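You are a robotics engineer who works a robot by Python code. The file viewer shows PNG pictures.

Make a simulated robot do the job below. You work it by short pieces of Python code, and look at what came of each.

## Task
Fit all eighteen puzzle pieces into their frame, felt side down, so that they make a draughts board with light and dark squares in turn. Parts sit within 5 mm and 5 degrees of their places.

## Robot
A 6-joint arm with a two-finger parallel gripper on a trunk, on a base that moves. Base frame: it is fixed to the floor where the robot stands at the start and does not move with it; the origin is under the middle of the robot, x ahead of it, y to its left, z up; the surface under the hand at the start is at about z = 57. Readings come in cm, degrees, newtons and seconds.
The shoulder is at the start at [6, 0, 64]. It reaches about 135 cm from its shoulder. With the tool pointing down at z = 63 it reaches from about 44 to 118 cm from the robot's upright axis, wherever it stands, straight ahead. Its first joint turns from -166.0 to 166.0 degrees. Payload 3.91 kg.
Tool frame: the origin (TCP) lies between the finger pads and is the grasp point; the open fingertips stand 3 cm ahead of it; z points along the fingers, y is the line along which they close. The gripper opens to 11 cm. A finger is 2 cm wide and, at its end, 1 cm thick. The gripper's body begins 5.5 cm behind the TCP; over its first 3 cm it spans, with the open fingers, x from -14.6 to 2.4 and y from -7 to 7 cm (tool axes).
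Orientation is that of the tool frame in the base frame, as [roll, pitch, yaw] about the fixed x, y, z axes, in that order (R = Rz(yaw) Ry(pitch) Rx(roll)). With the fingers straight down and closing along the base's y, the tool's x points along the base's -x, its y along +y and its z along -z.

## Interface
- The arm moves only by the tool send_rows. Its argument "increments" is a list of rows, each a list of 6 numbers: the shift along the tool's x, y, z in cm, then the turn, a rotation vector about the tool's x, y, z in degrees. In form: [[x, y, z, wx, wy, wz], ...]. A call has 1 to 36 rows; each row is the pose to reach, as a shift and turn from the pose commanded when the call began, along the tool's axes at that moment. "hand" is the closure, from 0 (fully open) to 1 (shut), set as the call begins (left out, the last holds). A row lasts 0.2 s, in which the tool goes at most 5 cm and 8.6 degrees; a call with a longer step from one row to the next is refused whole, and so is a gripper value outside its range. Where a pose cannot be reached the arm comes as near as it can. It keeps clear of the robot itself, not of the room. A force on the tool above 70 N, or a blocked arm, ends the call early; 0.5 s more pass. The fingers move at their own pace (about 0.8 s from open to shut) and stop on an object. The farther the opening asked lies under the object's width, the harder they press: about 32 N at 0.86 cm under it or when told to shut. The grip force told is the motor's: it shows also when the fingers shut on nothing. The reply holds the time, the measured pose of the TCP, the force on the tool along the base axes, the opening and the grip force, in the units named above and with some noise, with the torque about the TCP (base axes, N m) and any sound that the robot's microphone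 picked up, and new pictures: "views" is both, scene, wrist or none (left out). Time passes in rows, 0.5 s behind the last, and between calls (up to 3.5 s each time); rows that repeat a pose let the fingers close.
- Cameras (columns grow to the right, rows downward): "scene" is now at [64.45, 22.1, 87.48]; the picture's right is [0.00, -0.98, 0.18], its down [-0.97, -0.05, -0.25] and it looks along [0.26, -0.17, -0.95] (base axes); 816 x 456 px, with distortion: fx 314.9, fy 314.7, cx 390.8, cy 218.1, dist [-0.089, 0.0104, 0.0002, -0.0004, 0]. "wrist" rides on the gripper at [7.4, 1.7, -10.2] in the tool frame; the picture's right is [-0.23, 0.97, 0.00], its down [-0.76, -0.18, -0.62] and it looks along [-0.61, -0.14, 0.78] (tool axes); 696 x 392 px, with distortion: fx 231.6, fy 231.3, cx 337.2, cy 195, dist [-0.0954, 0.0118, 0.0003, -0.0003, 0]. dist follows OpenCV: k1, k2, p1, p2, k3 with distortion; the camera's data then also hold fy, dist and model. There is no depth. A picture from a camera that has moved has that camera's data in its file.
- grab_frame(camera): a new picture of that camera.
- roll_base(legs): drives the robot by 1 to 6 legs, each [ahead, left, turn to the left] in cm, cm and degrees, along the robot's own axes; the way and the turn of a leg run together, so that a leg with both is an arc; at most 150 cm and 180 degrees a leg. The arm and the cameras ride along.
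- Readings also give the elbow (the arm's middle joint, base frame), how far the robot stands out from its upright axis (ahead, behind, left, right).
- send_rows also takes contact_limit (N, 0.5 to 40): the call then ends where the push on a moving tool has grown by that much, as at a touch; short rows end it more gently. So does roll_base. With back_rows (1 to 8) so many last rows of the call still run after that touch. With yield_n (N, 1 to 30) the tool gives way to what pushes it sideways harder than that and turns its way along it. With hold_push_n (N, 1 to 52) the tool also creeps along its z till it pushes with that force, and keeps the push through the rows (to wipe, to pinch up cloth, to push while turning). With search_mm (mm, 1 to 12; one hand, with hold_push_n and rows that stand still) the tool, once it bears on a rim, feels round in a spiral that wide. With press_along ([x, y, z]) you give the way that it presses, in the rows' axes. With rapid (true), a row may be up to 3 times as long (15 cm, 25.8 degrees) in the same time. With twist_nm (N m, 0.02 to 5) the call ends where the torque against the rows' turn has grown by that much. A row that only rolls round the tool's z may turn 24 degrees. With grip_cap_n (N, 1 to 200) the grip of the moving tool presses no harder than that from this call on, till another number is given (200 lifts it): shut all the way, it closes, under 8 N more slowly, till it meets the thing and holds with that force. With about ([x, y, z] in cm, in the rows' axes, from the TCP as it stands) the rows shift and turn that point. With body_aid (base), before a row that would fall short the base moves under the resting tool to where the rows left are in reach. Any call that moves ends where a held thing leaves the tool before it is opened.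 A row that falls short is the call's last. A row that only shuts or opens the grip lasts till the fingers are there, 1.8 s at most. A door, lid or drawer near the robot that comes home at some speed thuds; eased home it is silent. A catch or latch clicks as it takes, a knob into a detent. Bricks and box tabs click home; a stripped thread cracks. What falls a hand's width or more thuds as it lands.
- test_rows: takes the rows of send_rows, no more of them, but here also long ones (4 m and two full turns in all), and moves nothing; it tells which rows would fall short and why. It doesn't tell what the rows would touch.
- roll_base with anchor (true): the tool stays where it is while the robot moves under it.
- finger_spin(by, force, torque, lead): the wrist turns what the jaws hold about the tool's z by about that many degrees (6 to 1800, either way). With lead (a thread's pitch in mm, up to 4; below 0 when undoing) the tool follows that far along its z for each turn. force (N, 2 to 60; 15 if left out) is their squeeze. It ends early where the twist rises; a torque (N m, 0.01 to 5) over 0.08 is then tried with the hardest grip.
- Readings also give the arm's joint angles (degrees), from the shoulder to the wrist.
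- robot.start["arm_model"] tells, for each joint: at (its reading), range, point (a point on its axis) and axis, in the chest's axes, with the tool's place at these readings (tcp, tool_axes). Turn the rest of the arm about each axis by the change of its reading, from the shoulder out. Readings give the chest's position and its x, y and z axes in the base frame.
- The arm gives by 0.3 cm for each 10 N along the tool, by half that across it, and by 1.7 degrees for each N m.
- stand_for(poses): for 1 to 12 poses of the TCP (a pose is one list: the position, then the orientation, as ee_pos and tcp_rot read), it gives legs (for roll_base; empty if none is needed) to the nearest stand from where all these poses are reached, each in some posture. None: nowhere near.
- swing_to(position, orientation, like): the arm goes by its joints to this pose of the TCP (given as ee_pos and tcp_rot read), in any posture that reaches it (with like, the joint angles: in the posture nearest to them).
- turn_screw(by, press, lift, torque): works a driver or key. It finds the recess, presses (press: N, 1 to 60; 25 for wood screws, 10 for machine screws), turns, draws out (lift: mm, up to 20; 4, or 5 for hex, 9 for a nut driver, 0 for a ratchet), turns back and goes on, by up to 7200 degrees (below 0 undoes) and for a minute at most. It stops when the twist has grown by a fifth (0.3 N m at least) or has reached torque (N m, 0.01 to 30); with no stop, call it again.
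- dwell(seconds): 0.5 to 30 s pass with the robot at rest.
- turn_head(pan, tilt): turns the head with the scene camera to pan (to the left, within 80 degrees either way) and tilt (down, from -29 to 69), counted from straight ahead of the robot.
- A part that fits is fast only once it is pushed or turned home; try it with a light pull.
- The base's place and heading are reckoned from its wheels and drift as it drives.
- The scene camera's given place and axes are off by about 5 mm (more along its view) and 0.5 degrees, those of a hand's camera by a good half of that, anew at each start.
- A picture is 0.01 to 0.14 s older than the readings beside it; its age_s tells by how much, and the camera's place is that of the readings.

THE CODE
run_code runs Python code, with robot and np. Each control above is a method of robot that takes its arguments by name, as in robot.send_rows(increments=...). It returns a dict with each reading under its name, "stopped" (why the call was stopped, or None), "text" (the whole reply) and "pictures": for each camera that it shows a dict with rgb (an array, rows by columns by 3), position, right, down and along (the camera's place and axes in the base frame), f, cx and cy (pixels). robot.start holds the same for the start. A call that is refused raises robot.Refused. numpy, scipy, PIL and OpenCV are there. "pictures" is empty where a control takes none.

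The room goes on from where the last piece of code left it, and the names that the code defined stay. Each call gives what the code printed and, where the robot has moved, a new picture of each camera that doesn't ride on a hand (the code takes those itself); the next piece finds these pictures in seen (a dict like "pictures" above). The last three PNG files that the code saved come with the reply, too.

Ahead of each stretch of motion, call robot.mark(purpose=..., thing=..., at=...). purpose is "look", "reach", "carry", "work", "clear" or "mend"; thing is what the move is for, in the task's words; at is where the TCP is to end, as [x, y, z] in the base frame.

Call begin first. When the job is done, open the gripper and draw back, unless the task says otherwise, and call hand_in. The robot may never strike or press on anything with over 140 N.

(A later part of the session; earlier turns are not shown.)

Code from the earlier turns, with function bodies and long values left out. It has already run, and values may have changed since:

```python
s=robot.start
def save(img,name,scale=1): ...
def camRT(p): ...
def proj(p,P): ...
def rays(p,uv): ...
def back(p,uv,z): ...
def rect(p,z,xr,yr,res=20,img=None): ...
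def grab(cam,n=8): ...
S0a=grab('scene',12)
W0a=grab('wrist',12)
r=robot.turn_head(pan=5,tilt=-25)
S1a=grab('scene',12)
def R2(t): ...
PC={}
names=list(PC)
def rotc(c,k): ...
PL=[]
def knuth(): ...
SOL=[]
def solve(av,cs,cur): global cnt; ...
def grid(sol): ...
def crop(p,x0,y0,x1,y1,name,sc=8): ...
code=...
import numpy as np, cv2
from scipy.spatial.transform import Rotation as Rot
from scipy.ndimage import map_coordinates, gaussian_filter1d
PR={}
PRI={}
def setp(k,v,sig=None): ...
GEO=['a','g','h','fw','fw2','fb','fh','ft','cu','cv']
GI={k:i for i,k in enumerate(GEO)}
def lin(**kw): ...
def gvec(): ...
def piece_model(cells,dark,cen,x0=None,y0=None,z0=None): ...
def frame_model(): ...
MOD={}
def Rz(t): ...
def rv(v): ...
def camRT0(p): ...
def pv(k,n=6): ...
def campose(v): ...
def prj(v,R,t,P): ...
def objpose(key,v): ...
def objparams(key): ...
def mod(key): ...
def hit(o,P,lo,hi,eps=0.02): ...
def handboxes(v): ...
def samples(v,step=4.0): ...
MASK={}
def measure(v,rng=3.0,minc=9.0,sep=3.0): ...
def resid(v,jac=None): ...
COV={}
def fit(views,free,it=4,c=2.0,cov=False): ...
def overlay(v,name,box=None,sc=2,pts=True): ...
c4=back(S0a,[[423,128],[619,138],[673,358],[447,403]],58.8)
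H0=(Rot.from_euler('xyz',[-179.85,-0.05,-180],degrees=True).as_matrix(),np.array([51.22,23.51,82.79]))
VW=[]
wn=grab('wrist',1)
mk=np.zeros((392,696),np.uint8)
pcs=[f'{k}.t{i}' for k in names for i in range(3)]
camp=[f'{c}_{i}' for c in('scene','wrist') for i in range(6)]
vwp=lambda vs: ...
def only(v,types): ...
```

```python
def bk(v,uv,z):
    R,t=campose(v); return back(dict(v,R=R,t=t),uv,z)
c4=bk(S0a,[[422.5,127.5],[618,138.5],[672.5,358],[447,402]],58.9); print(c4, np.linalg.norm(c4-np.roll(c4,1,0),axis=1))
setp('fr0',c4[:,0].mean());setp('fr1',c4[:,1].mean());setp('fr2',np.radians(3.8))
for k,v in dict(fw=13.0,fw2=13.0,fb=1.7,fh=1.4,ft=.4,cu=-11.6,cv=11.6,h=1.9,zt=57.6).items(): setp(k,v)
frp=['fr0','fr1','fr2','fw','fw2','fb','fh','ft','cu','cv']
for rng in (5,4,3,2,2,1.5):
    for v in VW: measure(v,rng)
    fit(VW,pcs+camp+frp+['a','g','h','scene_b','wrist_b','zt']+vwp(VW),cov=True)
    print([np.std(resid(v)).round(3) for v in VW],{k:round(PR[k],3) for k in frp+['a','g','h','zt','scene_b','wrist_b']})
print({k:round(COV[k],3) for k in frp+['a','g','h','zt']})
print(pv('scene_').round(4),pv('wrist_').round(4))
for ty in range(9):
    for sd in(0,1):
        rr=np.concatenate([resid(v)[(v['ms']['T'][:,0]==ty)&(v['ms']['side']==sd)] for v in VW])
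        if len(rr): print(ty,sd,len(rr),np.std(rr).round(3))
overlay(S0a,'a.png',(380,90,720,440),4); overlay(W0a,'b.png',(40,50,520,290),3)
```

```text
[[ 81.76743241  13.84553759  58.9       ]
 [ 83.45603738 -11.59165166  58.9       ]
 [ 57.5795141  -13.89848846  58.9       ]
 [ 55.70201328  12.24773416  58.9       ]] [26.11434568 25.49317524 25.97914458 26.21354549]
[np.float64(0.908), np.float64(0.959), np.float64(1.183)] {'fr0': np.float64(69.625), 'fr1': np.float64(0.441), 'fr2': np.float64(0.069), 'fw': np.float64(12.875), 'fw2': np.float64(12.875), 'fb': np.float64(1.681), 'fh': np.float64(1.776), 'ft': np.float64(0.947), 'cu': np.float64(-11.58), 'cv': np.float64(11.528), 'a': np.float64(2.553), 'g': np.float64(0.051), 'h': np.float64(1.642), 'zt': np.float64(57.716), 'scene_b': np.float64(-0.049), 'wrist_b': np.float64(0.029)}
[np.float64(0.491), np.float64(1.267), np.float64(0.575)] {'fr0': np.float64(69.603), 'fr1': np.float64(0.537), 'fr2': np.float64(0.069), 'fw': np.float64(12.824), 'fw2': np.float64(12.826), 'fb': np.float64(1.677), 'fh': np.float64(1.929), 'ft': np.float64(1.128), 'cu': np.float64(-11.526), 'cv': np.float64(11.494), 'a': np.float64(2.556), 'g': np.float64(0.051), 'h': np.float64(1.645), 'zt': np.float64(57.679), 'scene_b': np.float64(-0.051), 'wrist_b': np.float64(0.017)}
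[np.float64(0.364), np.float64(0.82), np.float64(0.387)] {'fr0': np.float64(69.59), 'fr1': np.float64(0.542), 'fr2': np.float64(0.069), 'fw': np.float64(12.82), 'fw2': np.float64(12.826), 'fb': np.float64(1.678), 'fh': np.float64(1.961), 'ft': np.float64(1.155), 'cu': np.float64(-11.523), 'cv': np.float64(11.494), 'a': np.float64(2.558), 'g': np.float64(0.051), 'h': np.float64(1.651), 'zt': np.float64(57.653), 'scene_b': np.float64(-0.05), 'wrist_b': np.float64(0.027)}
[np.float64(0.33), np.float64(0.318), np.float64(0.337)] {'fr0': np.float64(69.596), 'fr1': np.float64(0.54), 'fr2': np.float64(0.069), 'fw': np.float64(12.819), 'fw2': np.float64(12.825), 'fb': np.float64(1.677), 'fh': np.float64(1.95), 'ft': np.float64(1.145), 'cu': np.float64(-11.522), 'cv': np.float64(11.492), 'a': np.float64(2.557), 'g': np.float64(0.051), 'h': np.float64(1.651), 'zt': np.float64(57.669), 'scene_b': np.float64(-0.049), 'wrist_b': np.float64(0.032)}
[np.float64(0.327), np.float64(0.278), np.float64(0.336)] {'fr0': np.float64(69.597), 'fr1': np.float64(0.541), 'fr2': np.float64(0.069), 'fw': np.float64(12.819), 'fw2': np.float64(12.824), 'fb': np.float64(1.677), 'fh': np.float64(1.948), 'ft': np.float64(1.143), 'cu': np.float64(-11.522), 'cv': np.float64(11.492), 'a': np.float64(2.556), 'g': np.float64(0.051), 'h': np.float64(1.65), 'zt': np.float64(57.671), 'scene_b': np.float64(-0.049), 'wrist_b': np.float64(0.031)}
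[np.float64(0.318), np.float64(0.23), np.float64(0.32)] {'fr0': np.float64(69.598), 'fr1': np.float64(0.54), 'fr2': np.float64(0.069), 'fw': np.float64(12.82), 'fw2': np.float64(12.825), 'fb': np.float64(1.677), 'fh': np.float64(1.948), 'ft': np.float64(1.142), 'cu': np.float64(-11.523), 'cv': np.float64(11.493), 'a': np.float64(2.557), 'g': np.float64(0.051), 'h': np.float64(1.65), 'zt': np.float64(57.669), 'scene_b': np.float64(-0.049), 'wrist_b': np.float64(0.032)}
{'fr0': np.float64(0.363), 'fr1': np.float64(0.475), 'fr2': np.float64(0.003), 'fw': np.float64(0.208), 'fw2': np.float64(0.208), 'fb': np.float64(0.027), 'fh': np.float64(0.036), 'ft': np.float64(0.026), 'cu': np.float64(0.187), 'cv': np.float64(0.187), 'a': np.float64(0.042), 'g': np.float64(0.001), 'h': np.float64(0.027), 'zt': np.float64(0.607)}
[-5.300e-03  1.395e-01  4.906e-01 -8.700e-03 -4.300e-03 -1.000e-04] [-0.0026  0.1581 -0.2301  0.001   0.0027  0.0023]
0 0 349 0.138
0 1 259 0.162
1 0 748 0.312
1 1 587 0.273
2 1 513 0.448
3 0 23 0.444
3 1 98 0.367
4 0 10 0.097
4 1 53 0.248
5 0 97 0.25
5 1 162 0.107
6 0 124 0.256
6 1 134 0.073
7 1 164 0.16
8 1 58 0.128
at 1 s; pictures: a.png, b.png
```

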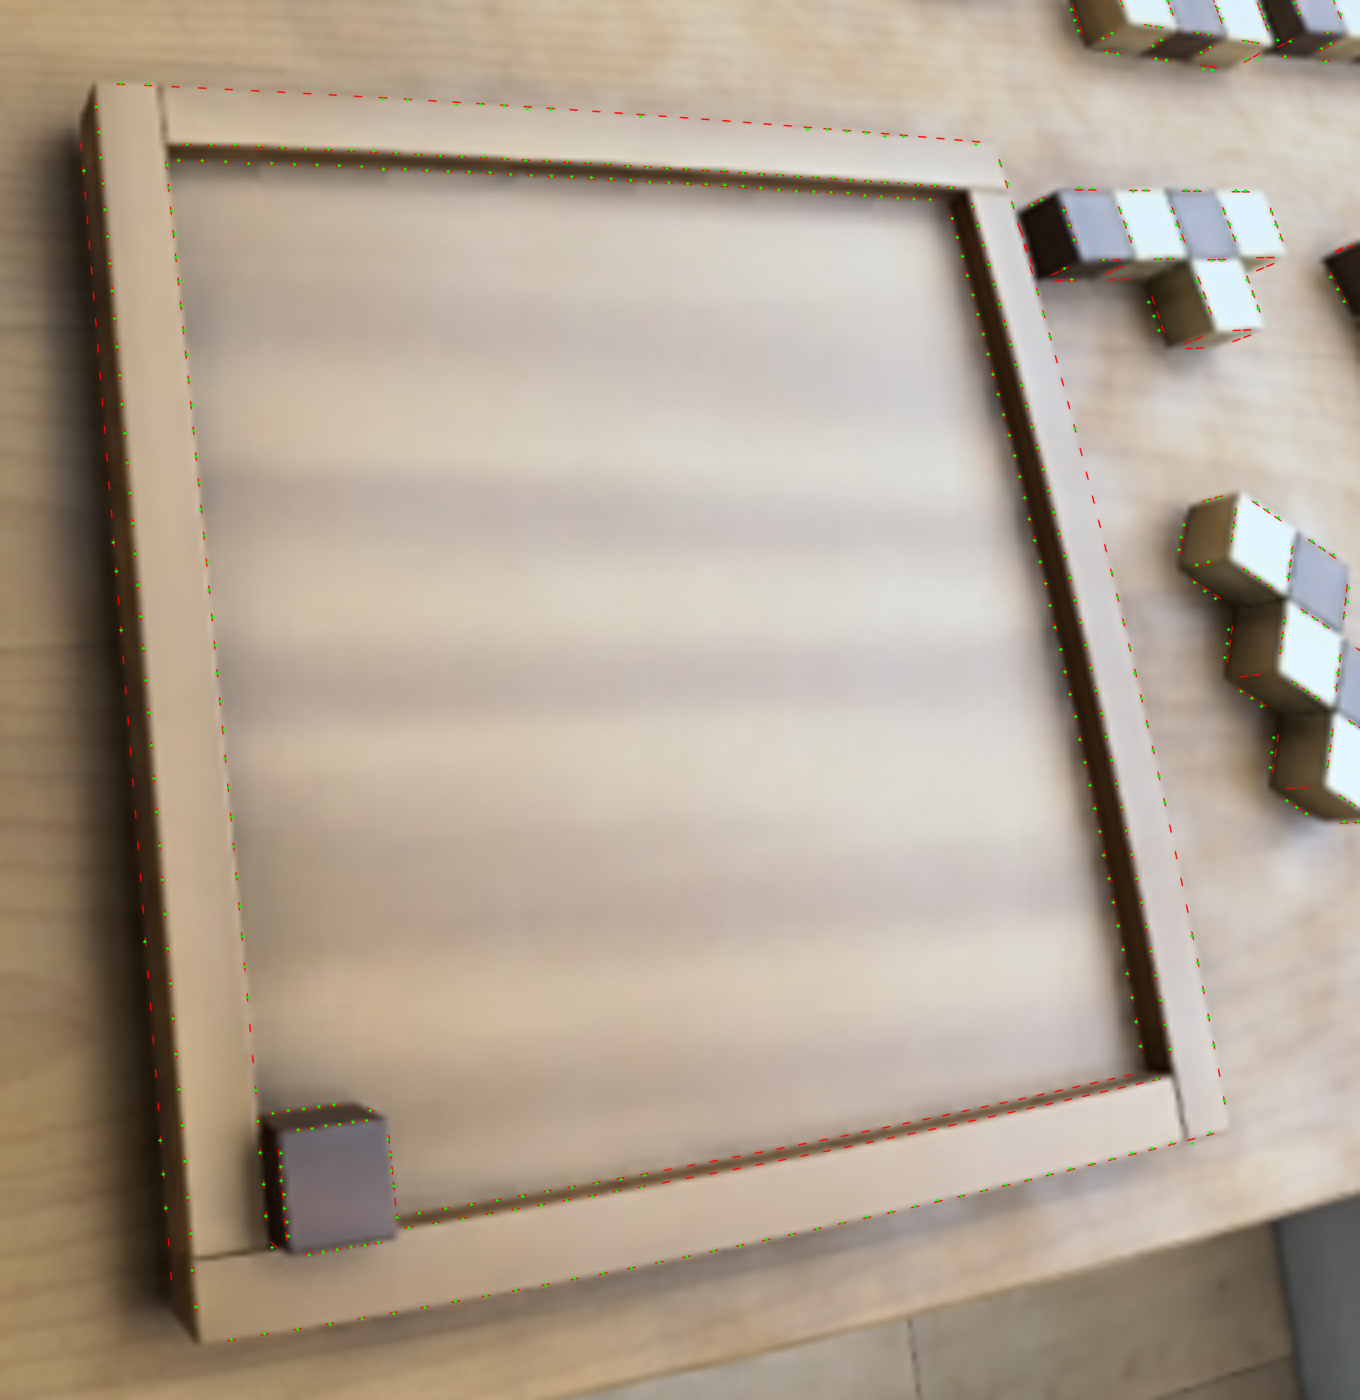

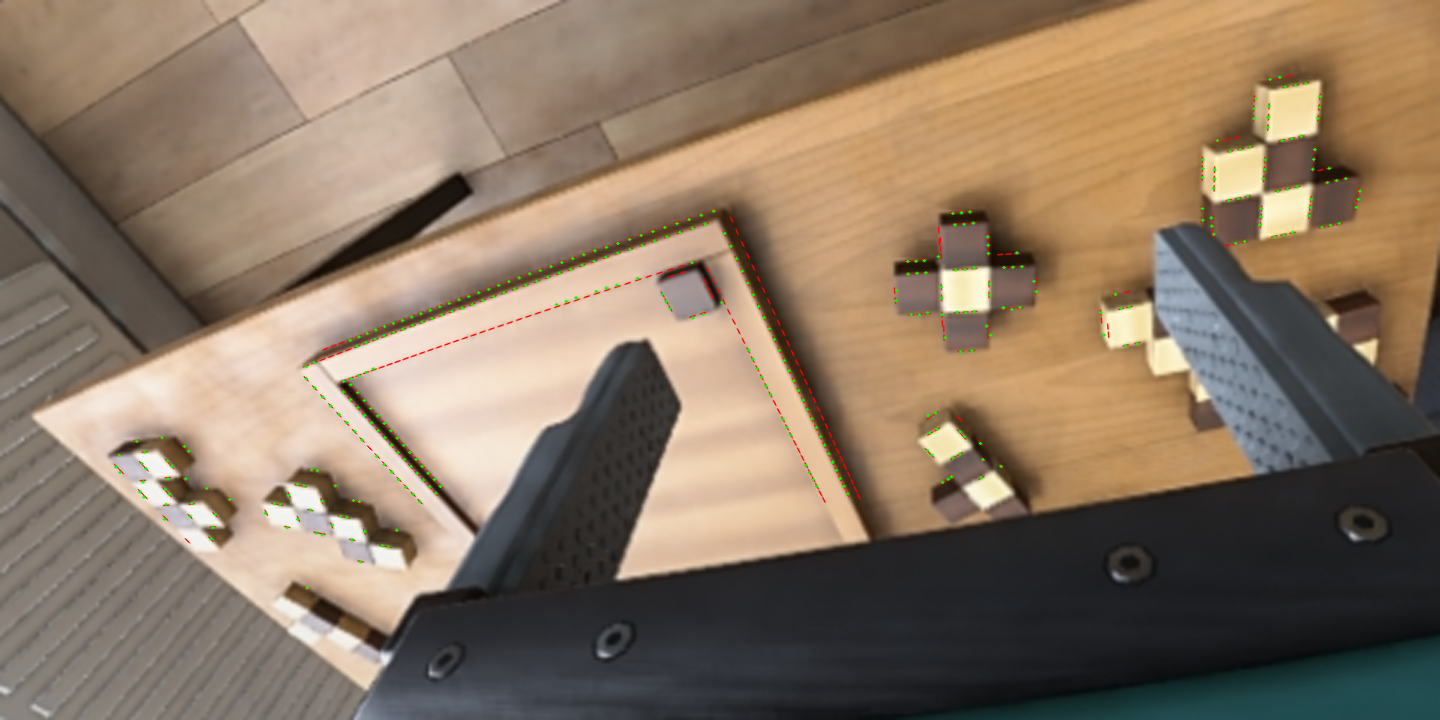

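```python
G=grid(SOL[0]); TG={PL[t]['name']:PL[t] for t in SOL[0]}
print('floor/wall',bk(S0a,[[699,400],[706,455]],0).round(1), bk(W0a,[[0,62],[90,160]],0).round(1))
print('table corners',bk(S0a,[[704,38],[812,359]],57.7).round(1),bk(S1a,[[204,89]],57.7).round(1),bk(W0a,[[534,21],[52,188]],57.7).round(1))
def grasps(k):
    cs={tuple(c) for c in TG[k]['cells'].tolist()}; com=TG[k]['cells'].mean(0); out=[]
    for ax in(0,1):
        d=np.eye(2,dtype=int)[ax]; e=np.eye(2,dtype=int)[1-ax]
        runs=[]
        for c in cs:
            c=np.array(c)
            if tuple(c-d) in cs: continue
            n=1
            while tuple(c+n*d) in cs: n+=1
            if n<=3: runs.append((c,n))
        for c,n in runs:
            out.append(dict(ax=ax,n=n,cen=c+d*(n-1)/2,f=[tuple(c-d),tuple(c+n*d)]))
            if any(np.all(c2==c+e) and n2==n for c2,n2 in runs):
                out.append(dict(ax=ax,n=n,cen=c+d*(n-1)/2+e/2,f=[tuple(c-d),tuple(c+n*d),tuple(c-d+e),tuple(c+n*d+e)]))
    for g in out:
        g['lat']=abs(g['cen']-com)[1-g['ax']]; g['lon']=abs(g['cen']-com)[g['ax']]
        nb=[(G[c] if 0<=c[0]<10 and 0<=c[1]<10 else 'w') for c in g['f']]
        g['wall']='w' in nb; g['nb']=set(nb)-{'w'}
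        g['mask']=sum(1<<names.index(x) for x in g['nb'] if x!='#'); g['cube']='#' in g['nb']
    return out
GR={k:grasps(k) for k in names}
for k in names:
    print(k,'q',TG[k]['q'],'turn',round((np.degrees(PR['fr2']-PR[k+'.t2'])+90*TG[k]['q']+180)%360-180),[(g['ax'],g['n'],tuple(g['cen'].tolist()),round(float(g['lat']),1),round(float(g['lon']),1),''.join(g['nb'])+('w' if g['wall'] else '')) for g in GR[k]])
```

```text
floor/wall [[ 28.4 -99.5   0. ]
 [ 10.8 -99.7   0. ]] [[  17.6 -108.     0. ]
 [  64.8 -108.3    0. ]]
table corners [[107.8 -39.5  57.7]
 [ 54.7 -42.5  57.7]] [[101.7  54.9  57.7]] [[ 48.2  51.4  57.7]
 [ 54.7 -42.   57.7]]
A q 1 turn 98 [(0, 2, (0.5, 1.0), 0.5, 0.5, 'Nw'), (0, 2, (1.5, 2.0), 0.5, 0.5, 'KP'), (0, 1, (0.0, 0.0), 1.5, 1.0, 'Nw'), (0, 1, (2.0, 3.0), 1.5, 1.0, 'KO'), (1, 2, (0.0, 0.5), 1.0, 1.0, 'Kw'), (1, 2, (1.0, 1.5), 0.0, 0.0, 'KN'), (1, 2, (2.0, 2.5), 1.0, 1.0, 'FN')]
B q 1 turn 93 [(0, 3, (8.0, 4.0), 0.7, 0.3, 'Ow'), (0, 1, (9.0, 2.0), 1.3, 0.7, 'Lw'), (0, 2, (8.5, 3.0), 0.3, 0.2, 'Lw'), (1, 1, (7.0, 4.0), 1.3, 0.7, 'ML'), (1, 3, (9.0, 3.0), 0.7, 0.3, 'LD'), (1, 2, (8.0, 3.5), 0.3, 0.2, 'LD')]
C q 1 turn 91 [(0, 1, (5.0, 8.0), 0.0, 0.0, 'EG'), (0, 2, (4.5, 9.0), 1.0, 0.5, 'EG'), (0, 2, (5.5, 7.0), 1.0, 0.5, 'ED'), (1, 1, (4.0, 9.0), 1.0, 1.0, 'Ew'), (1, 3, (5.0, 8.0), 0.0, 0.0, 'Mw'), (1, 1, (6.0, 7.0), 1.0, 1.0, 'MG')]
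D q 0 turn 31 [(0, 2, (7.5, 7.0), 1.0, 0.5, 'CI'), (0, 1, (8.0, 6.0), 0.0, 0.0, 'MI'), (0, 2, (8.5, 5.0), 1.0, 0.5, 'Mw'), (1, 1, (7.0, 7.0), 1.0, 1.0, 'MI'), (1, 1, (9.0, 5.0), 1.0, 1.0, 'IB'), (1, 3, (8.0, 6.0), 0.0, 0.0, 'IB')]
E q 1 turn 60 [(0, 2, (2.5, 9.0), 0.8, 0.5, 'CQ'), (0, 1, (4.0, 7.0), 1.2, 1.0, 'CF'), (0, 3, (3.0, 8.0), 0.2, 0.0, 'CQ'), (1, 2, (3.0, 8.5), 0.0, 0.3, 'Fw'), (1, 2, (4.0, 7.5), 1.0, 0.7, 'MC'), (1, 2, (2.0, 8.5), 1.0, 0.3, 'Qw'), (1, 2, (2.5, 8.5), 0.5, 0.3, 'QFw')]
F q 2 turn -147 [(0, 1, (2.0, 4.0), 1.3, 0.8, 'OH'), (0, 1, (3.0, 7.0), 1.7, 0.2, 'QE'), (0, 1, (3.0, 6.0), 0.7, 0.2, 'MH'), (0, 1, (3.0, 6.5), 1.2, 0.2, 'MQEH'), (0, 3, (3.0, 5.0), 0.3, 0.2, 'MH'), (1, 2, (2.0, 4.5), 0.8, 0.8, 'AH'), (1, 1, (4.0, 5.0), 1.2, 0.3, 'MO'), (1, 3, (3.0, 6.0), 0.2, 0.7, 'EO')]
G q 0 turn -7 [(0, 1, (6.0, 8.0), 0.8, 1.2, 'CI'), (1, 1, (9.0, 9.0), 1.8, 0.2, 'Iw'), (1, 2, (6.0, 8.5), 1.2, 0.3, 'Cw'), (1, 1, (7.0, 9.0), 0.2, 0.2, 'Iw'), (1, 1, (7.5, 9.0), 0.3, 0.2, 'Iw'), (1, 1, (8.0, 9.0), 0.8, 0.2, 'Iw'), (1, 1, (8.5, 9.0), 1.3, 0.2, 'Iw')]
H q 3 turn -89 [(0, 1, (1.0, 5.0), 0.4, 0.0, 'KF'), (0, 1, (1.0, 4.0), 1.4, 0.0, 'KF'), (0, 1, (1.0, 4.5), 0.9, 0.0, 'KF'), (0, 3, (1.0, 6.0), 0.6, 0.0, 'Fw'), (1, 3, (1.0, 5.0), 0.0, 0.4, 'QK'), (1, 1, (0.0, 6.0), 1.0, 0.6, 'QK'), (1, 1, (2.0, 6.0), 1.0, 0.6, 'QF')]
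I q 2 turn 177 [(0, 1, (9.0, 6.0), 1.4, 0.6, 'Dw'), (0, 1, (9.0, 6.5), 0.9, 0.6, 'Dw'), (0, 1, (9.0, 7.0), 0.4, 0.6, 'Dw'), (0, 3, (8.0, 8.0), 0.6, 0.4, 'Gw'), (1, 1, (8.0, 8.0), 0.4, 0.6, 'DG'), (1, 3, (9.0, 7.0), 0.6, 0.4, 'DG'), (1, 1, (7.0, 8.0), 1.4, 0.6, 'DG'), (1, 1, (7.5, 8.0), 0.9, 0.6, 'DG')]
J q 3 turn -93 [(0, 1, (7.0, 1.0), 0.8, 0.4, 'XL'), (1, 1, (9.0, 0.0), 1.6, 0.2, 'Lw'), (1, 2, (7.0, 0.5), 0.4, 0.3, 'Lw'), (1, 1, (8.0, 0.0), 0.6, 0.2, 'Lw'), (1, 1, (8.5, 0.0), 1.1, 0.2, 'Lw'), (1, 1, (6.0, 0.0), 1.4, 0.2, 'Xw')]
K q 1 turn 71 [(0, 1, (0.0, 4.0), 0.6, 0.2, 'Hw'), (0, 1, (0.0, 4.5), 1.1, 0.2, 'Hw'), (0, 2, (0.5, 3.0), 0.4, 0.3, 'Aw'), (0, 1, (0.0, 2.0), 1.4, 0.2, 'Aw'), (0, 1, (0.0, 5.0), 1.6, 0.2, 'Hw'), (1, 1, (1.0, 3.0), 0.8, 0.4, 'AH')]
L q 3 turn -59 [(0, 3, (7.0, 2.0), 0.2, 0.5, 'BX'), (0, 2, (8.5, 1.0), 0.8, 1.0, 'Jw'), (0, 1, (7.0, 3.0), 1.2, 0.5, 'BP'), (1, 1, (6.0, 2.0), 1.5, 0.2, 'XP'), (1, 2, (8.0, 1.5), 0.5, 0.3, 'BJ'), (1, 2, (7.0, 2.5), 0.5, 0.7, 'BJ'), (1, 1, (9.0, 1.0), 1.5, 0.8, 'BJ')]
M q 2 turn -169 [(0, 1, (5.0, 5.0), 0.7, 0.7, 'FO'), (0, 1, (7.0, 5.0), 0.7, 1.3, 'DO'), (1, 2, (5.0, 5.5), 0.7, 0.2, 'CO'), (1, 1, (4.0, 6.0), 1.7, 0.3, 'EF'), (1, 1, (6.0, 6.0), 0.3, 0.3, 'CO'), (1, 2, (7.0, 5.5), 1.3, 0.2, 'BD')]
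N q 2 turn 160 [(0, 1, (2.0, 1.0), 0.8, 0.4, 'AP'), (1, 1, (4.0, 0.0), 1.6, 0.2, 'Xw'), (1, 2, (2.0, 0.5), 0.4, 0.3, 'Aw'), (1, 1, (3.0, 0.0), 0.6, 0.2, 'Pw'), (1, 1, (3.5, 0.0), 1.1, 0.2, 'XPw'), (1, 1, (1.0, 0.0), 1.4, 0.2, 'Aw')]
O q 0 turn -1 [(0, 1, (6.0, 5.0), 1.0, 1.5, 'M'), (0, 1, (3.0, 3.0), 1.0, 1.5, 'AP'), (1, 1, (4.0, 4.0), 0.5, 0.0, 'FP'), (1, 1, (4.5, 4.0), 0.0, 0.0, 'MFP'), (1, 1, (5.0, 4.0), 0.5, 0.0, 'MP'), (1, 2, (6.0, 4.5), 1.5, 0.5, 'MP'), (1, 2, (3.0, 3.5), 1.5, 0.5, 'FP')]
P q 0 turn 3 [(0, 3, (5.0, 3.0), 0.7, 0.8, 'LO'), (0, 1, (3.0, 1.0), 1.3, 1.2, 'XN'), (0, 2, (3.5, 2.0), 0.3, 0.7, 'AX'), (1, 2, (3.0, 1.5), 1.2, 0.8, 'ON'), (1, 2, (4.0, 2.5), 0.2, 0.2, 'XO'), (1, 1, (5.0, 3.0), 0.8, 0.7, 'XO'), (1, 1, (5.5, 3.0), 1.3, 0.7, 'XLO'), (1, 1, (6.0, 3.0), 1.8, 0.7, 'LO')]
Q q 3 turn -86 [(0, 3, (1.0, 7.0), 0.7, 0.2, 'Fw'), (0, 2, (0.5, 8.0), 0.3, 0.3, 'Ew'), (0, 1, (1.0, 9.0), 1.3, 0.2, 'E#'), (1, 2, (0.0, 7.5), 0.8, 0.2, '#H'), (1, 1, (2.0, 7.0), 1.2, 0.7, 'EH'), (1, 3, (1.0, 8.0), 0.2, 0.3, 'Hw')]
X q 0 turn 13 [(0, 1, (5.0, 0.0), 1.0, 0.0, 'JN'), (0, 3, (5.0, 1.0), 0.0, 0.0, 'JP'), (0, 1, (5.0, 2.0), 1.0, 0.0, 'LP'), (1, 1, (6.0, 1.0), 1.0, 0.0, 'LJ'), (1, 3, (5.0, 1.0), 0.0, 0.0, 'Pw'), (1, 1, (4.0, 1.0), 1.0, 0.0, 'PN')]
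at 1 s; pictures: none, as the robot has not moved
```

```python
side={}
for k in names:
    sm=[]
    for d in((1,0),(-1,0),(0,1),(0,-1)):
        nb={(G[tuple(c+d)] if 0<=c[0]+d[0]<10 and 0<=c[1]+d[1]<10 else 'w') for c in TG[k]['cells']}-{k}
        sm.append((bool(nb&{'w','#'}),sum(1<<names.index(x) for x in nb-{'w','#'})))
    side[k]=sm
Sx=np.arange(1<<18)
def gcost(g,S):
    blocked=((S&g['mask'])>0)|g['cube']
    off=1.5*g['lat']**2+.5*g['lon']**2
    return np.where(blocked,10+2*off,(2.5+1.6*off) if g['wall'] else off)
CO={}
for k in names:
    c=np.min([gcost(g,Sx) for g in GR[k]],0)
    con=[w_|((Sx&m)>0) for w_,m in side[k]]
    CO[k]=c+1.0*(con[0]&con[1])+1.0*(con[2]&con[3])
best=np.full(1<<18,np.inf); best[-1]=0; nxt=np.zeros(1<<18,int)
pop=np.array([bin(i).count('1') for i in range(1<<18)])
for n in range(17,-1,-1):
    S=Sx[pop==n]
    for b,k in enumerate(names):
        T=S[(S>>b&1)==0]; c=CO[k][T]+best[T|1<<b]; m=c<best[T]-1e-9
        best[T[m]]=c[m]; nxt[T[m]]=b
def show(order):
    S=0;tot=0
    for k in order:
        g=min(GR[k],key=lambda g:float(gcost(g,np.array(S))))
        con=[bool(w_|((S&m)>0)) for w_,m in side[k]]
        cat=2 if (S&g['mask'] or g['cube']) else int(g['wall'])
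        print(k,'cat',cat,'ax',g['ax'],'n',g['n'],g['cen'],'lat %.1f lon %.1f'%(g['lat'],g['lon']),'tight',int(con[0]&con[1]),int(con[2]&con[3]),round(CO[k][S],2))
        tot+=CO[k][S]; S|=1<<names.index(k)
    print(tot)
S=0;order=[]
while S!=(1<<18)-1: order.append(names[nxt[S]]); S|=1<<nxt[S]
show(order)
for b,k in enumerate(names): print(k,round(CO[k][0]+best[1<<b],1),end='; ')
```

```text
G cat 0 ax 0 n 1 [6. 8.] lat 0.8 lon 1.2 tight 0 0 1.68
I cat 1 ax 0 n 1 [9. 7.] lat 0.4 lon 0.6 tight 1 0 4.17
J cat 0 ax 0 n 1 [7. 1.] lat 0.8 lon 0.4 tight 0 0 1.04
N cat 0 ax 0 n 1 [2. 1.] lat 0.8 lon 0.4 tight 0 0 1.04
A cat 0 ax 0 n 2 [1.5 2. ] lat 0.5 lon 0.5 tight 1 0 1.5
K cat 1 ax 0 n 1 [0. 4.] lat 0.6 lon 0.2 tight 1 0 4.4
H cat 0 ax 1 n 1 [2. 6.] lat 1.0 lon 0.6 tight 0 0 1.68
Q cat 1 ax 0 n 2 [0.5 8. ] lat 0.3 lon 0.3 tight 0 1 3.86
F cat 0 ax 1 n 3 [3. 6.] lat 0.2 lon 0.7 tight 0 1 1.26
E cat 0 ax 1 n 2 [4.  7.5] lat 1.0 lon 0.7 tight 0 1 2.72
C cat 1 ax 1 n 3 [5. 8.] lat 0.0 lon 0.0 tight 1 1 4.5
X cat 0 ax 0 n 1 [5. 2.] lat 1.0 lon 0.0 tight 1 0 2.5
P cat 0 ax 0 n 3 [5. 3.] lat 0.7 lon 0.8 tight 1 0 2.01
O cat 0 ax 0 n 1 [6. 5.] lat 1.0 lon 1.5 tight 1 1 4.62
M cat 0 ax 1 n 2 [7.  5.5] lat 1.3 lon 0.2 tight 1 1 4.68
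B cat 0 ax 1 n 2 [8.  3.5] lat 0.3 lon 0.2 tight 1 0 1.18
D cat 2 ax 0 n 1 [8. 6.] lat 0.0 lon 0.0 tight 1 1 12.0
L cat 2 ax 0 n 3 [7. 2.] lat 0.2 lon 0.5 tight 1 1 12.33
67.183
A 68.9; B 67.3; C 69.4; D 67.9; E 67.4; F 72.1; G 67.2; H 69.9; I 68.8; J 67.2; K 68.6; L 73.6; M 72.6; N 67.2; O 72.7; P 75.4; Q 68.3; X 69.6;
at 1 s; pictures: none, as the robot has not moved
```

```python
code2=r'''
_objpose0=objpose; _objparams0=objparams
def objpose(key,v):
    R,t=_objpose0(key,v)
    if v is None or key.split('.')[-1][0]=='h' or 'sid' not in v: return R,t
    e=pv(v['sid']+'_'); Re=rv(e[3:]); th=v['hand'][1]
    return Re.T@R,Re.T@(t-th-e[:3])+th
def objparams(key,v=None):
    p=_objparams0(key)
    if v is not None and 'sid' in v and key.split('.')[-1][0]!='h': p=p+[v['sid']+'_'+str(i) for i in range(6)]
    return p
'''
code=code.replace("for k in objparams(key):","for k in objparams(key,v):")
_PR,_PRI,_MOD,_MASK=PR,PRI,MOD,MASK
exec(code); exec(code2); PR,PRI,MOD,MASK=_PR,_PRI,_MOD,_MASK
open('vis.py','w').write(code+code2)
def Rhand(psi): return Rz(psi)@np.diag([-1.,1,-1])
def psi_of(R): return np.arctan2(-R[1,0],-R[0,0])
def rdpose(r): return Rot.from_euler('xyz',r['tcp_rot'],degrees=True).as_matrix(),np.array(r['ee_pos'],float)
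MNT=[]
def addmnt(r,wv):
    Rh,th=rdpose(r); Rc,tc=camRT0(wv); MNT.append((Rc@Rh,Rh.T@(tc-th)))
addmnt(s,W0a); addmnt(r,wn)
def handpose(r,wv):
    M=Rot.from_matrix([m[0] for m in MNT]).mean().as_matrix()
    return camRT0(wv)[0].T@M,np.array(r['ee_pos'],float)
print(MNT)
H0=handpose(s,W0a); H1=handpose(r,wn)
def newstop(sid):
    for i in range(3): setp(f'{sid}_{i}',0,.03); setp(f'{sid}_{i+3}',0,np.radians(.06))
for v,sid,H in((S0a,'s0',H0),(W0a,'s0',H0),(S1a,'s1',H1)):
    v['sid']=sid; v['hand']=H; newstop(sid)
    for i in range(6): PR.pop(f"{v['id']}_{i}"); PRI.pop(f"{v['id']}_{i}")
    if v['cam']=='scene':
        for i in range(3): setp(f"{v['id']}_{i}",0,.01); setp(f"{v['id']}_{i+3}",0,np.radians(.05))
def vwp(vs): return list(dict.fromkeys(f"{v[k]}_{i}" for v in vs for k in('id','sid') for i in range(6)))
fit(VW,pcs+camp+frp+['a','g','h','scene_b','wrist_b','zt']+vwp(VW),cov=True)
WH={k:k+'.t' for k in names}   # where each piece is
CMD=[H0[0].copy(),H0[1].copy()]; PSI=0.0; LAST=r; LOG=[]
def rows_for(poses,ref=None):
    R0,t0=ref or CMD
    return [list(map(float,np.r_[R0.T@(t-t0),np.degrees(Rot.from_matrix(R0.T@R).as_rotvec())])) for R,t in poses]
def send(poses,**kw):
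    global CMD,LAST
    rows=rows_for(poses); r=robot.send_rows(increments=rows,**kw); LAST=r
    if r['stopped']: CMD=list(rdpose(r)); print('STOPPED',r['stopped'])
    else: CMD=[poses[-1][0].copy(),poses[-1][1].copy()]
    Rm,tm=rdpose(r)
    LOG.append((rows,kw,r['text']))
    print('t',r['clock'],'pos',r['ee_pos'],'err',(tm-poses[-1][1]).round(2),np.degrees(Rot.from_matrix(Rm@poses[-1][0].T).as_rotvec()).round(2),'F',r['ft_force'],'w',r['grip_width'],r['finger_force'],'q6',r['joint angles'][-1])
    extra=[l for l in r['text'].split('\n') if l.split(':')[0] not in s]
    if extra: print(extra)
    return r
def sstep(u): u=np.clip(u,0,1); return u*u*(3-2*u)
def trap(n,ramp):
    k=np.arange(n)+.5; v=np.minimum(1,np.minimum(k,n-k)/ramp); v=np.sin(v*np.pi/2); return np.cumsum(v)/v.sum()
def transit(t1,psi1,psi0,zc=None,zsafe=None,Rend=None):
    """lift (if under zsafe), sweep over at zc, sink to t1"""
    R0,t0=CMD; t1=np.array(t1,float); d=np.linalg.norm((t1-t0)[:2]); dp=abs(np.degrees(psi1-psi0))
    n=4
    while True:
        u=trap(n,min(3.0,n/2)); m=np.diff(np.r_[0,u]).max()
        if m*np.hypot(d,0 if zc else t1[2]-t0[2])<=4.3 and m*dp<=8.3: break
        n+=1
    pre=[]; z0=t0[2]
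    if zsafe and z0<zsafe:
        dz=zsafe-z0; pre=[z0+dz*f for f in((.12,.45,1.) if dz>1.5 else (.35,1.))]; z0=zsafe
    k=(np.arange(n)+1)/n
    if zc:
        up=1-(1-np.clip((np.arange(n)+1)/min(3,n/2),0,1))**2; dn=sstep(((np.arange(n)+1)-(n-min(5,n/2)))/min(5,n/2))
        z=z0+(zc-z0)*up+(t1[2]-zc)*dn
    else: z=z0+(t1[2]-z0)*u
    P=[(R0,np.r_[t0[:2],zz]) for zz in pre]
    e0=Rot.from_matrix(Rhand(psi0).T@R0).as_rotvec(); e1=np.zeros(3) if Rend is None else Rot.from_matrix(Rhand(psi1).T@Rend).as_rotvec()
    for uu,zz in zip(u,z): P.append((Rhand(psi0+(psi1-psi0)*uu)@rv(e0*(1-uu)+e1*uu),np.r_[t0[:2]+(t1-t0)[:2]*uu,zz]))
    return P
def line(R1,t1,n,lead=1.0):
    R0,t0=CMD; e=Rot.from_matrix(R0.T@R1).as_rotvec(); P=[]
    for i in range(1,n+1):
        u=sstep(i/n); ul=sstep(i/n/lead)
        P.append((R0@rv(e*ul),t0+(np.array(t1)-t0)*[ul,ul,u]))
    return P
def wrap(a): return (a+np.pi)%(2*np.pi)-np.pi
def target(k):
    """nominal board pose of piece k"""
    c=(TG[k]['cells'].mean(0)-4.5)*PR['a']
    return np.r_[pv('fr',2)+R2(PR['fr2'])@c,PR['fr2']+TG[k]['q']*np.pi/2]
def grasp_pose(k,g,psib,shift=0.0):
    """xy and heading of the hand on the lying piece; psib: heading in board axes at placing"""
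    e=pv(WH[k],3); off=(np.array(g['cen'],float)-TG[k]['cells'].mean(0))*PR['a']; off[1-g['ax']]+=shift
    rot=e[2]-TG[k]['q']*np.pi/2
    return e[:2]+R2(rot)@off,rot+psib
def G_(k,ax,cen): return [g for g in GR[k] if g['ax']==ax and np.allclose(g['cen'],cen)][0]
show(list('NAKHQFEGICJXPOMBDL'))
xy,ps=grasp_pose('N',G_('N',0,(2,1)),np.pi/2,0.1); ps=wrap(ps); print(xy,np.degrees(ps))
P=transit([*xy,PR['zt']+PR['h']+3+4.0],ps,0.0)
print(len(P),robot.test_rows(increments=rows_for(P))['text'])
```

```text
[(array([[-0.22645491,  0.97402059, -0.00143539],
       [-0.76220512, -0.178126  , -0.62234596],
       [-0.60643346, -0.13983924,  0.78274099]]), array([  7.58      ,   1.79228216, -10.15314359])), (array([[-0.22645092,  0.97401927, -0.00253715],
       [-0.7617374 , -0.1787194 , -0.62274835],
       [-0.60702233, -0.1390893 ,  0.78241808]]), array([  7.58770355,   1.77460503, -10.14302873]))]
N cat 0 ax 0 n 1 [2. 1.] lat 0.8 lon 0.4 tight 0 0 1.04
A cat 0 ax 0 n 2 [1.5 2. ] lat 0.5 lon 0.5 tight 1 0 1.5
K cat 1 ax 0 n 1 [0. 4.] lat 0.6 lon 0.2 tight 1 0 4.4
H cat 0 ax 1 n 1 [2. 6.] lat 1.0 lon 0.6 tight 0 0 1.68
Q cat 1 ax 0 n 2 [0.5 8. ] lat 0.3 lon 0.3 tight 0 1 3.86
F cat 0 ax 1 n 3 [3. 6.] lat 0.2 lon 0.7 tight 0 1 1.26
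E cat 0 ax 1 n 2 [4.  7.5] lat 1.0 lon 0.7 tight 0 1 2.72
G cat 0 ax 0 n 1 [6. 8.] lat 0.8 lon 1.2 tight 0 0 1.68
I cat 1 ax 0 n 1 [9. 7.] lat 0.4 lon 0.6 tight 1 0 4.17
C cat 1 ax 1 n 3 [5. 8.] lat 0.0 lon 0.0 tight 1 1 4.5
J cat 0 ax 0 n 1 [7. 1.] lat 0.8 lon 0.4 tight 0 0 1.04
X cat 0 ax 0 n 1 [5. 2.] lat 1.0 lon 0.0 tight 1 0 2.5
P cat 0 ax 0 n 3 [5. 3.] lat 0.7 lon 0.8 tight 1 0 2.01
O cat 0 ax 0 n 1 [6. 5.] lat 1.0 lon 1.5 tight 1 1 4.62
M cat 0 ax 1 n 2 [7.  5.5] lat 1.3 lon 0.2 tight 1 1 4.68
B cat 0 ax 1 n 2 [8.  3.5] lat 0.3 lon 0.2 tight 1 0 1.18
D cat 2 ax 0 n 1 [8. 6.] lat 0.0 lon 0.0 tight 1 1 12.0
L cat 2 ax 0 n 3 [7. 2.] lat 0.2 lon 0.5 tight 1 1 12.33
67.183
[76.96757584 22.08871742] -65.81477333330541
11 every row is in reach
at 1 s; pictures: scene
```

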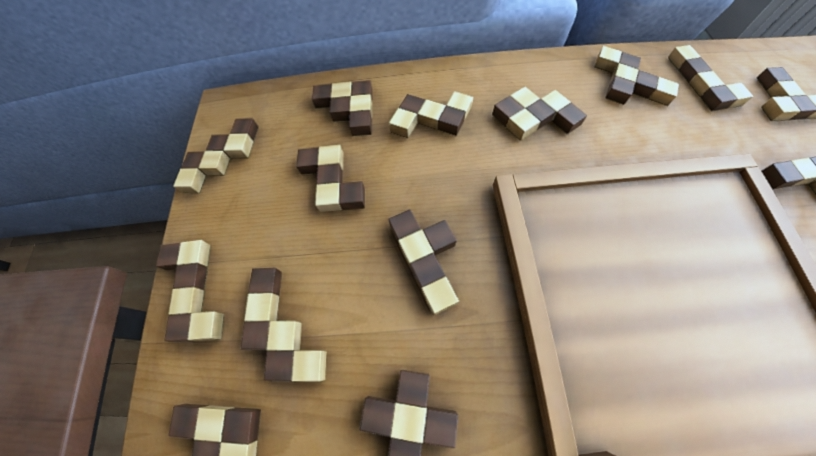

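```python
NS=[2]
def snap(n=6,cams=('wrist','scene')):
    sid=f's{NS[0]}'; NS[0]+=1; newstop(sid); out=[]
    wv=grab('wrist',n); addmnt(LAST,wv); H=handpose(LAST,wv)
    for cam in cams:
        v=wv if cam=='wrist' else grab('scene',n)
        v.update(id=sid+cam[0],sid=sid,hand=H,width=LAST['grip_width'],objs=['fr']+list(WH.values()),read=dict((k,x) for k,x in LAST.items() if k!='pictures'),cmd=(CMD[0].copy(),CMD[1].copy()))
        if cam=='scene':
            for i in range(3): setp(f"{v['id']}_{i}",0,.01); setp(f"{v['id']}_{i+3}",0,np.radians(.05))
        VW.append(v); out.append(v)
    return out
robot.mark(purpose='look',thing='frame and puzzle pieces',at=[51.23,23.53,82.8])
LAST=robot.turn_head(pan=0,tilt=0); print(LAST['text'])
V2=snap()
tgt=[*xy,PR['zt']+PR['h']+3+4.0]
robot.mark(purpose='reach',thing='puzzle piece (Y shape, dark stub)',at=[float(xy[0]),float(xy[1]),61.2])
send(transit(tgt,ps,0.0),hand=1-5/11); PSI=ps
V3=snap()
print(MNT[-1][1],V3[1]['position'])
overlay(V3[0],'a.png'); overlay(V3[1],'b.png')
```

```text
clock: 2.5
ee_pos: [51.21, 23.49, 82.78]
tcp_rot: [-179.8, -0.1, -180.0]
ft_force: [-0.1, -0.5, -0.7]
ft_torque: [-0.02, -0.01, 0.05]
grip_width: 11.0
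finger_force: 0.0
joint angles: [-27.6, -4.9, 0.0, 121.2, 0.0, 63.7, 27.6]
elbow: [5.45, -0.17, 123.46]
robot x, y, heading: [0.1, 0.22, 0.1]
stands out: [63.8, 30.5, 30.5, 30.5]
chest position: [6.17, 0.01, 63.89]
chest axes: [[1.0, 0.0, -0.0023], [0.0, 1.0, -0.0007], [0.0023, 0.0007, 1.0]]
head pan, tilt: [0.1, 0.0]
t 5.9 pos [76.75, 22.17, 66.36] err [-0.22  0.08  0.06] [ 0.13 -0.05  0.11] F [-0.9, 0.0, 0.3] w 4.97 0.1 q6 83.0
["joints allow a turn about the tool's z of: [90.0, -250.0]"]
[  7.35304097   1.70592888 -10.21422024] [81.33 12.06 69.95]
at 6 s; pictures: scene, a.png, b.png
```

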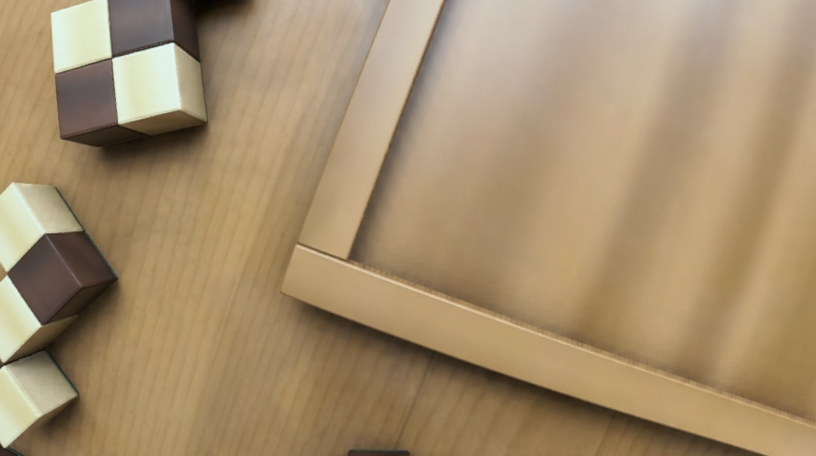

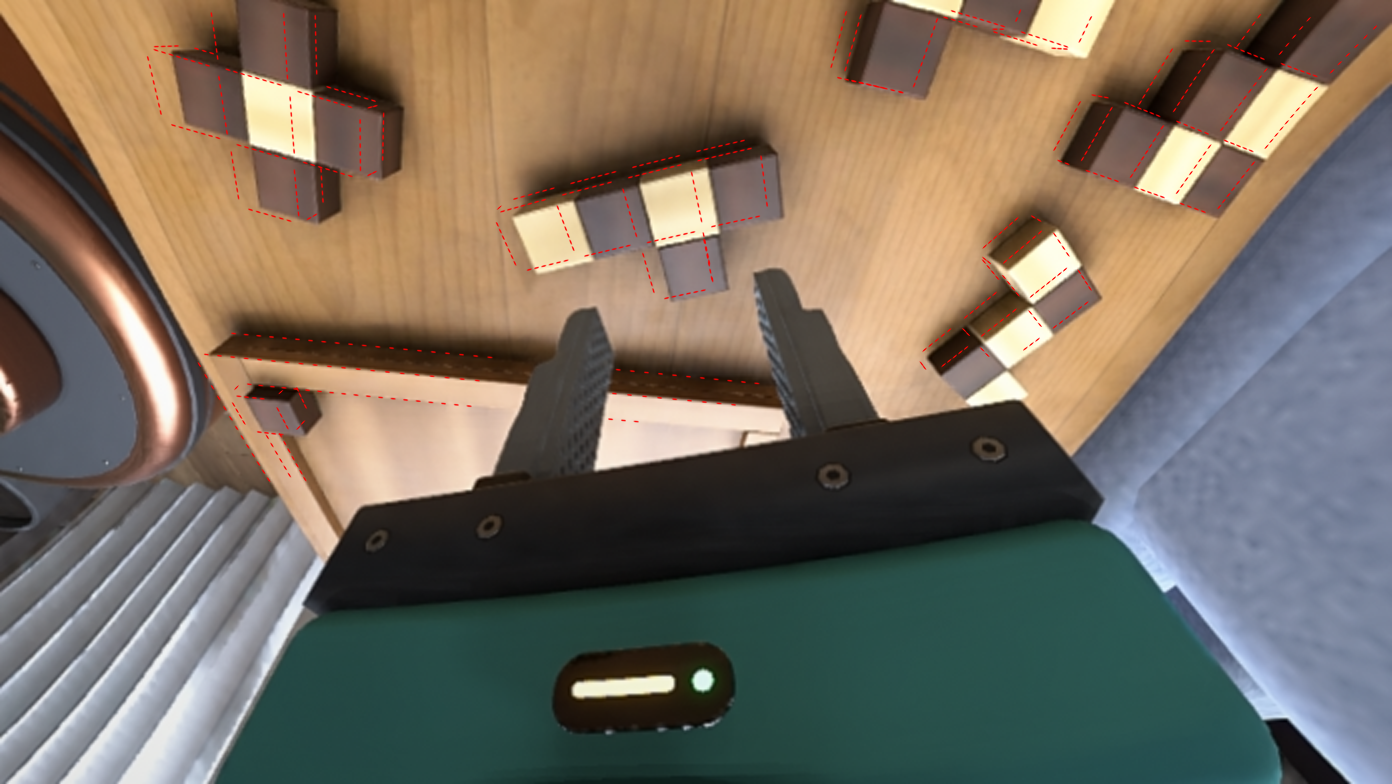

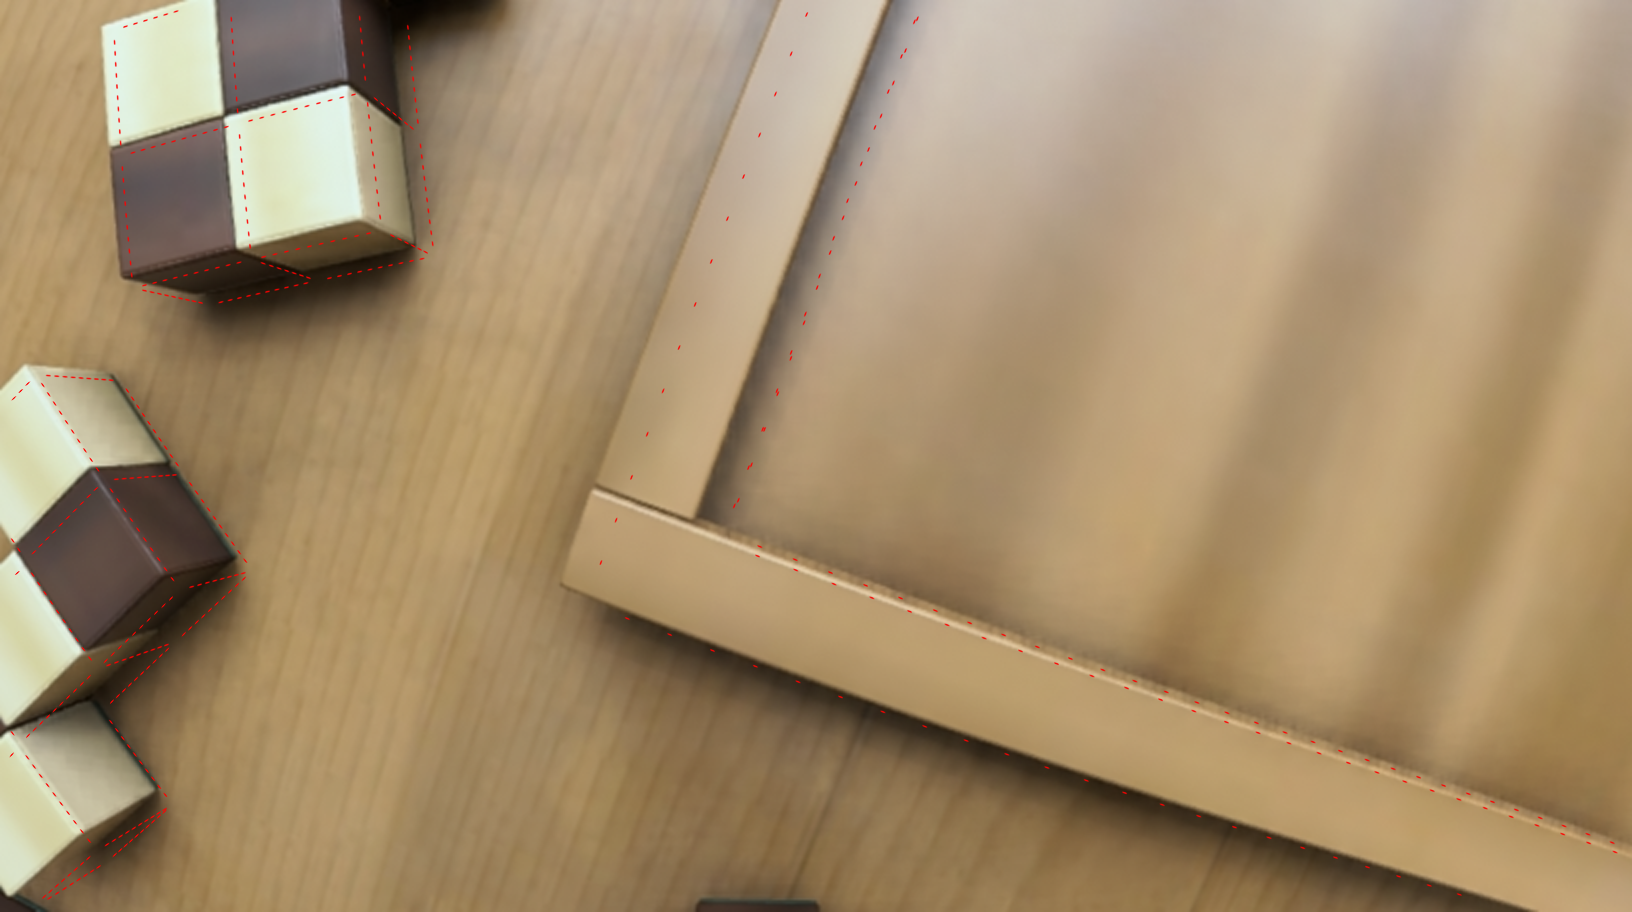

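```python
for V in (V2,V3):
    Rw,tw=camRT0(V[0]); Rs,ts=camRT0(V[1]); Rh,th=rdpose(V[0]['read'])
    print((Rw@(ts-tw)).round(3),np.degrees(Rot.from_matrix(Rs@Rw.T).as_rotvec()).round(3),(Rh.T@(tw-th)).round(3),(Rh.T@(ts-th)).round(3),np.degrees(Rot.from_matrix(Rw@Rh@MNT[0][0].T).as_rotvec()).round(3))
print(seen['scene']['position'],V3[1]['position'],grab('scene',1)['position'],grab('wrist',1)['position'],V3[0]['position'])
print(LAST['text'])
gf=robot.grab_frame(camera='wrist'); print(gf['text'],gf['taken'])
```

```text
[ 2.472 10.292 16.576] [  -6.44    55.312 -158.128] [  7.588   1.785 -10.143] [-10.874   0.047  -3.589] [ 0.027 -0.05  -0.039]
[ 2.57  10.229 16.597] [  -6.511   55.344 -158.079] [  7.353   1.706 -10.214] [-11.093   0.02   -3.609] [ 0.064  0.131 -0.035]
[81.33 12.06 69.95] [81.33 12.06 69.95] [81.33 12.06 69.95] [75.27 29.55 76.59] [75.27 29.55 76.59]
clock: 5.9
ee_pos: [76.75, 22.17, 66.36]
tcp_rot: [179.9, -0.1, 114.3]
ft_force: [-0.9, 0.0, 0.3]
ft_torque: [-0.03, 0.01, 0.0]
grip_width: 4.97
finger_force: 0.1
joint angles: [-17.3, 23.0, 0.0, 104.3, 0.1, 52.3, 83.0]
elbow: [32.54, 8.06, 116.8]
joints allow a turn about the tool's z of: [90.0, -250.0]
robot x, y, heading: [0.1, 0.22, 0.1]
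stands out: [85.1, 30.5, 31.9, 30.5]
chest position: [6.35, 0.03, 64.01]
chest axes: [[1.0, 0.0, -0.0044], [0.0, 1.0, -0.0011], [0.0044, 0.0011, 1.0]]
head pan, tilt: [0.1, 0.0]
taken
at 6 s; pictures: none, as the robot has not moved
```

```python
def rel(v,H):
    Rc,tc=camRT0(v); return Rc@H[0],H[0].T@(tc-H[1])
H3=rdpose(V3[0]['read'])
MOUNT={'wrist':rel(V3[0],H3),'scene':rel(V3[1],H3)}
MOUNT['wrist']=(Rot.from_matrix([m[0] for m in MNT]).mean().as_matrix(),np.array([7.4,1.7,-10.2]))
def tie(v,H):
    v['rep']=v.get('rep') or camRT0(v); v['hand']=H
    M,m=MOUNT[v['cam']]; R=M@H[0].T
    v['right'],v['down'],v['along']=R; v['position']=H[1]+H[0]@m
def newstop(sid):
    for i in range(3): setp(f'{sid}_{i}',0,.12); setp(f'{sid}_{i+3}',0,np.radians(.15))
# stops 1 and 2 are one arm pose
for v in V2: v['sid']='s1'
tie(W0a,rdpose(s))
for v in V2+V3:
    tie(v,rdpose(v['read']))
    for i in range(6): PR.pop(f"{v['id']}_{i}",0); PRI.pop(f"{v['id']}_{i}",0)
S0a['hand']=rdpose(s); S1a['hand']=rdpose(V2[0]['read'])
for v in(S0a,S1a):
    for i in range(3): setp(f"{v['id']}_{i}",0,.2); setp(f"{v['id']}_{i+3}",0,np.radians(.2))
for sid in('s0','s1','s3'): newstop(sid)
for i in range(6): PRI[f's3_{i}']=(0,PRI[f's3_{i}'][1])
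ALLP=lambda: [k+str(i) for k in dict.fromkeys(o for v in VW for o in v['objs']) for i in range(6)]+camp+frp[3:]+['a','g','h','scene_b','wrist_b','zt']+vwp(VW)
old=[S0a,W0a,S1a]
fit(old,pcs+camp+frp+['a','g','h','zt']+vwp(old))
for rng in(4,3,2):
    for v in V2: measure(v,rng)
    fit(old+V2,ALLP())
print([np.std(resid(v)).round(3) for v in old+V2])
# coarse start for the new stop, from hand-picked corners
def corner(k,cell,sx,sy):
    Ro,to=objpose(WH[k],None); c=(np.array(cell)-PC[k]['cen']+[sx/2,sy/2])*PR['a']-PR['g']*np.array([sx,sy]); return to+Ro@np.r_[c,PR['h']]
def coarse(V,span=0.8,step=0.1,keys=(0,1,2)):
    from scipy.ndimage import gaussian_filter
    sid=V[0]['sid']; dat=[]
    for v in V:
        sm=samples(v); m=np.isin(sm['T'][:,0],[0,1,4,5,6]); g=v['img'].mean(2)
        dat.append((v,sm['P'][m],sm['nr'][m],gaussian_filter(g,1.5,order=(0,1)),gaussian_filter(g,1.5,order=(1,0))))
    best=(-1,None); r_=np.arange(-span,span+1e-6,step)
    for dz in r_[::2] if 2 in keys else [0]:
        for dx in r_:
            for dy in r_:
                sc=0
                for v,P,nr,gx,gy in dat:
                    if 'cp' not in v: v['cp']=campose(v)
                    uv=prj(v,*v['cp'],P-[dx,dy,dz]); u=np.clip(uv[:,0].round().astype(int),0,gx.shape[1]-1); w_=np.clip(uv[:,1].round().astype(int),0,gx.shape[0]-1)
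                    sc+=np.abs(gx[w_,u]*nr[:,0]+gy[w_,u]*nr[:,1]).sum()
                if sc>best[0]: best=(sc,(dx,dy,dz))
    for v in V: v.pop('cp')
    return np.array(best[1])
print(coarse(V3[:1]),coarse(V3[1:]))
```

```text
[np.float64(0.319), np.float64(0.234), np.float64(0.321), np.float64(0.333), np.float64(0.275)]
[-5.00000000e-01 -2.22044605e-16  2.00000000e-01] [-0.2  0.1  0.2]
at 6 s; pictures: none, as the robot has not moved
```

```python
def pull(v,d):
    # let this view's own pose float from a coarse start
    for i in range(3): setp(f"{v['id']}_{i}",d[i]); setp(f"{v['id']}_{i+3}",0)
    for rng in(8,6,4,3):
        measure(v,rng,minc=12); fit([v],[f"{v['id']}_{i}" for i in range(6)],c=4)
    print(v['id'],pv(v['id']+'_').round(4),np.std(resid(v)).round(3),len(v['ms']['m']))
pull(V3[0],[-.5,0,.2]); pull(V3[1],[-.2,.1,.2])
for v in V3:
    for i in range(6): PR.pop(f"{v['id']}_{i}",0); PRI.pop(f"{v['id']}_{i}",0)
fit(VW,ALLP(),c=50,it=3); fit(VW,ALLP(),c=5,it=3)
for rng in(4,3,2,2):
    for v in VW: measure(v,rng)
    fit(VW,ALLP(),cov=True)
def report():
    print([float(np.std(resid(v)).round(2)) for v in VW[-12:]])
    print({k:(round(float(PR[k]),3),round(float(COV.get(k,0)),3)) for k in frp+['a','g','h','zt','scene_b','wrist_b']})
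    for c in('scene','wrist'): print(c,pv(c+'_')[:3].round(3),np.degrees(pv(c+'_')[3:]).round(3),[round(float(COV[f'{c}_{i}']),3) for i in range(3)],[round(float(PR[c+'_'+x]),4) for x in('f','cx','cy')])
report()
for sid in('s0','s1','s3'): print(sid,pv(sid+'_')[:3].round(3),np.degrees(pv(sid+'_')[3:]).round(3))
overlay(V3[0],'a.png'); overlay(V3[1],'b.png'); crop(V3[1],0,0,220,300,'c.png',4)
```

```text
s3w [-0.4573  0.0125  0.2597  0.0011  0.0015 -0.0014] 0.426 581
s3s [-0.253   0.0358  0.2774 -0.0007  0.0016 -0.0006] 0.593 379
[0.33, 0.38, 0.34, 0.6, 0.28, 0.36, 0.53]
{'fr0': (70.104, 0.136), 'fr1': (0.142, 0.137), 'fr2': (0.068, 0.004), 'fw': (12.98, 0.086), 'fw2': (12.989, 0.086), 'fb': (1.702, 0.011), 'fh': (2.023, 0.015), 'ft': (1.203, 0.011), 'cu': (-11.673, 0.077), 'cv': (11.615, 0.077), 'a': (2.592, 0.017), 'g': (0.053, 0.001), 'h': (1.658, 0.011), 'zt': (57.039, 0.287), 'scene_b': (-0.049, 0.004), 'wrist_b': (-0.033, 0.006)}
scene [-0.035 -0.153  0.792] [-0.59  -0.17  -0.014] [0.158, 0.128, 0.21] [0.0, 0.0, 0.0]
wrist [-0.09   0.009 -0.099] [-0.03   0.183  0.103] [0.162, 0.186, 0.2] [0.0, 0.0, 0.0]
s0 [0.055 0.081 0.023] [0.017 0.197 0.013]
s1 [-0.043 -0.078 -0.055] [ 0.185 -0.086  0.034]
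s3 [-0.012 -0.003  0.036] [-0.113  0.079 -0.045]
at 6 s; pictures: a.png, b.png, c.png
```

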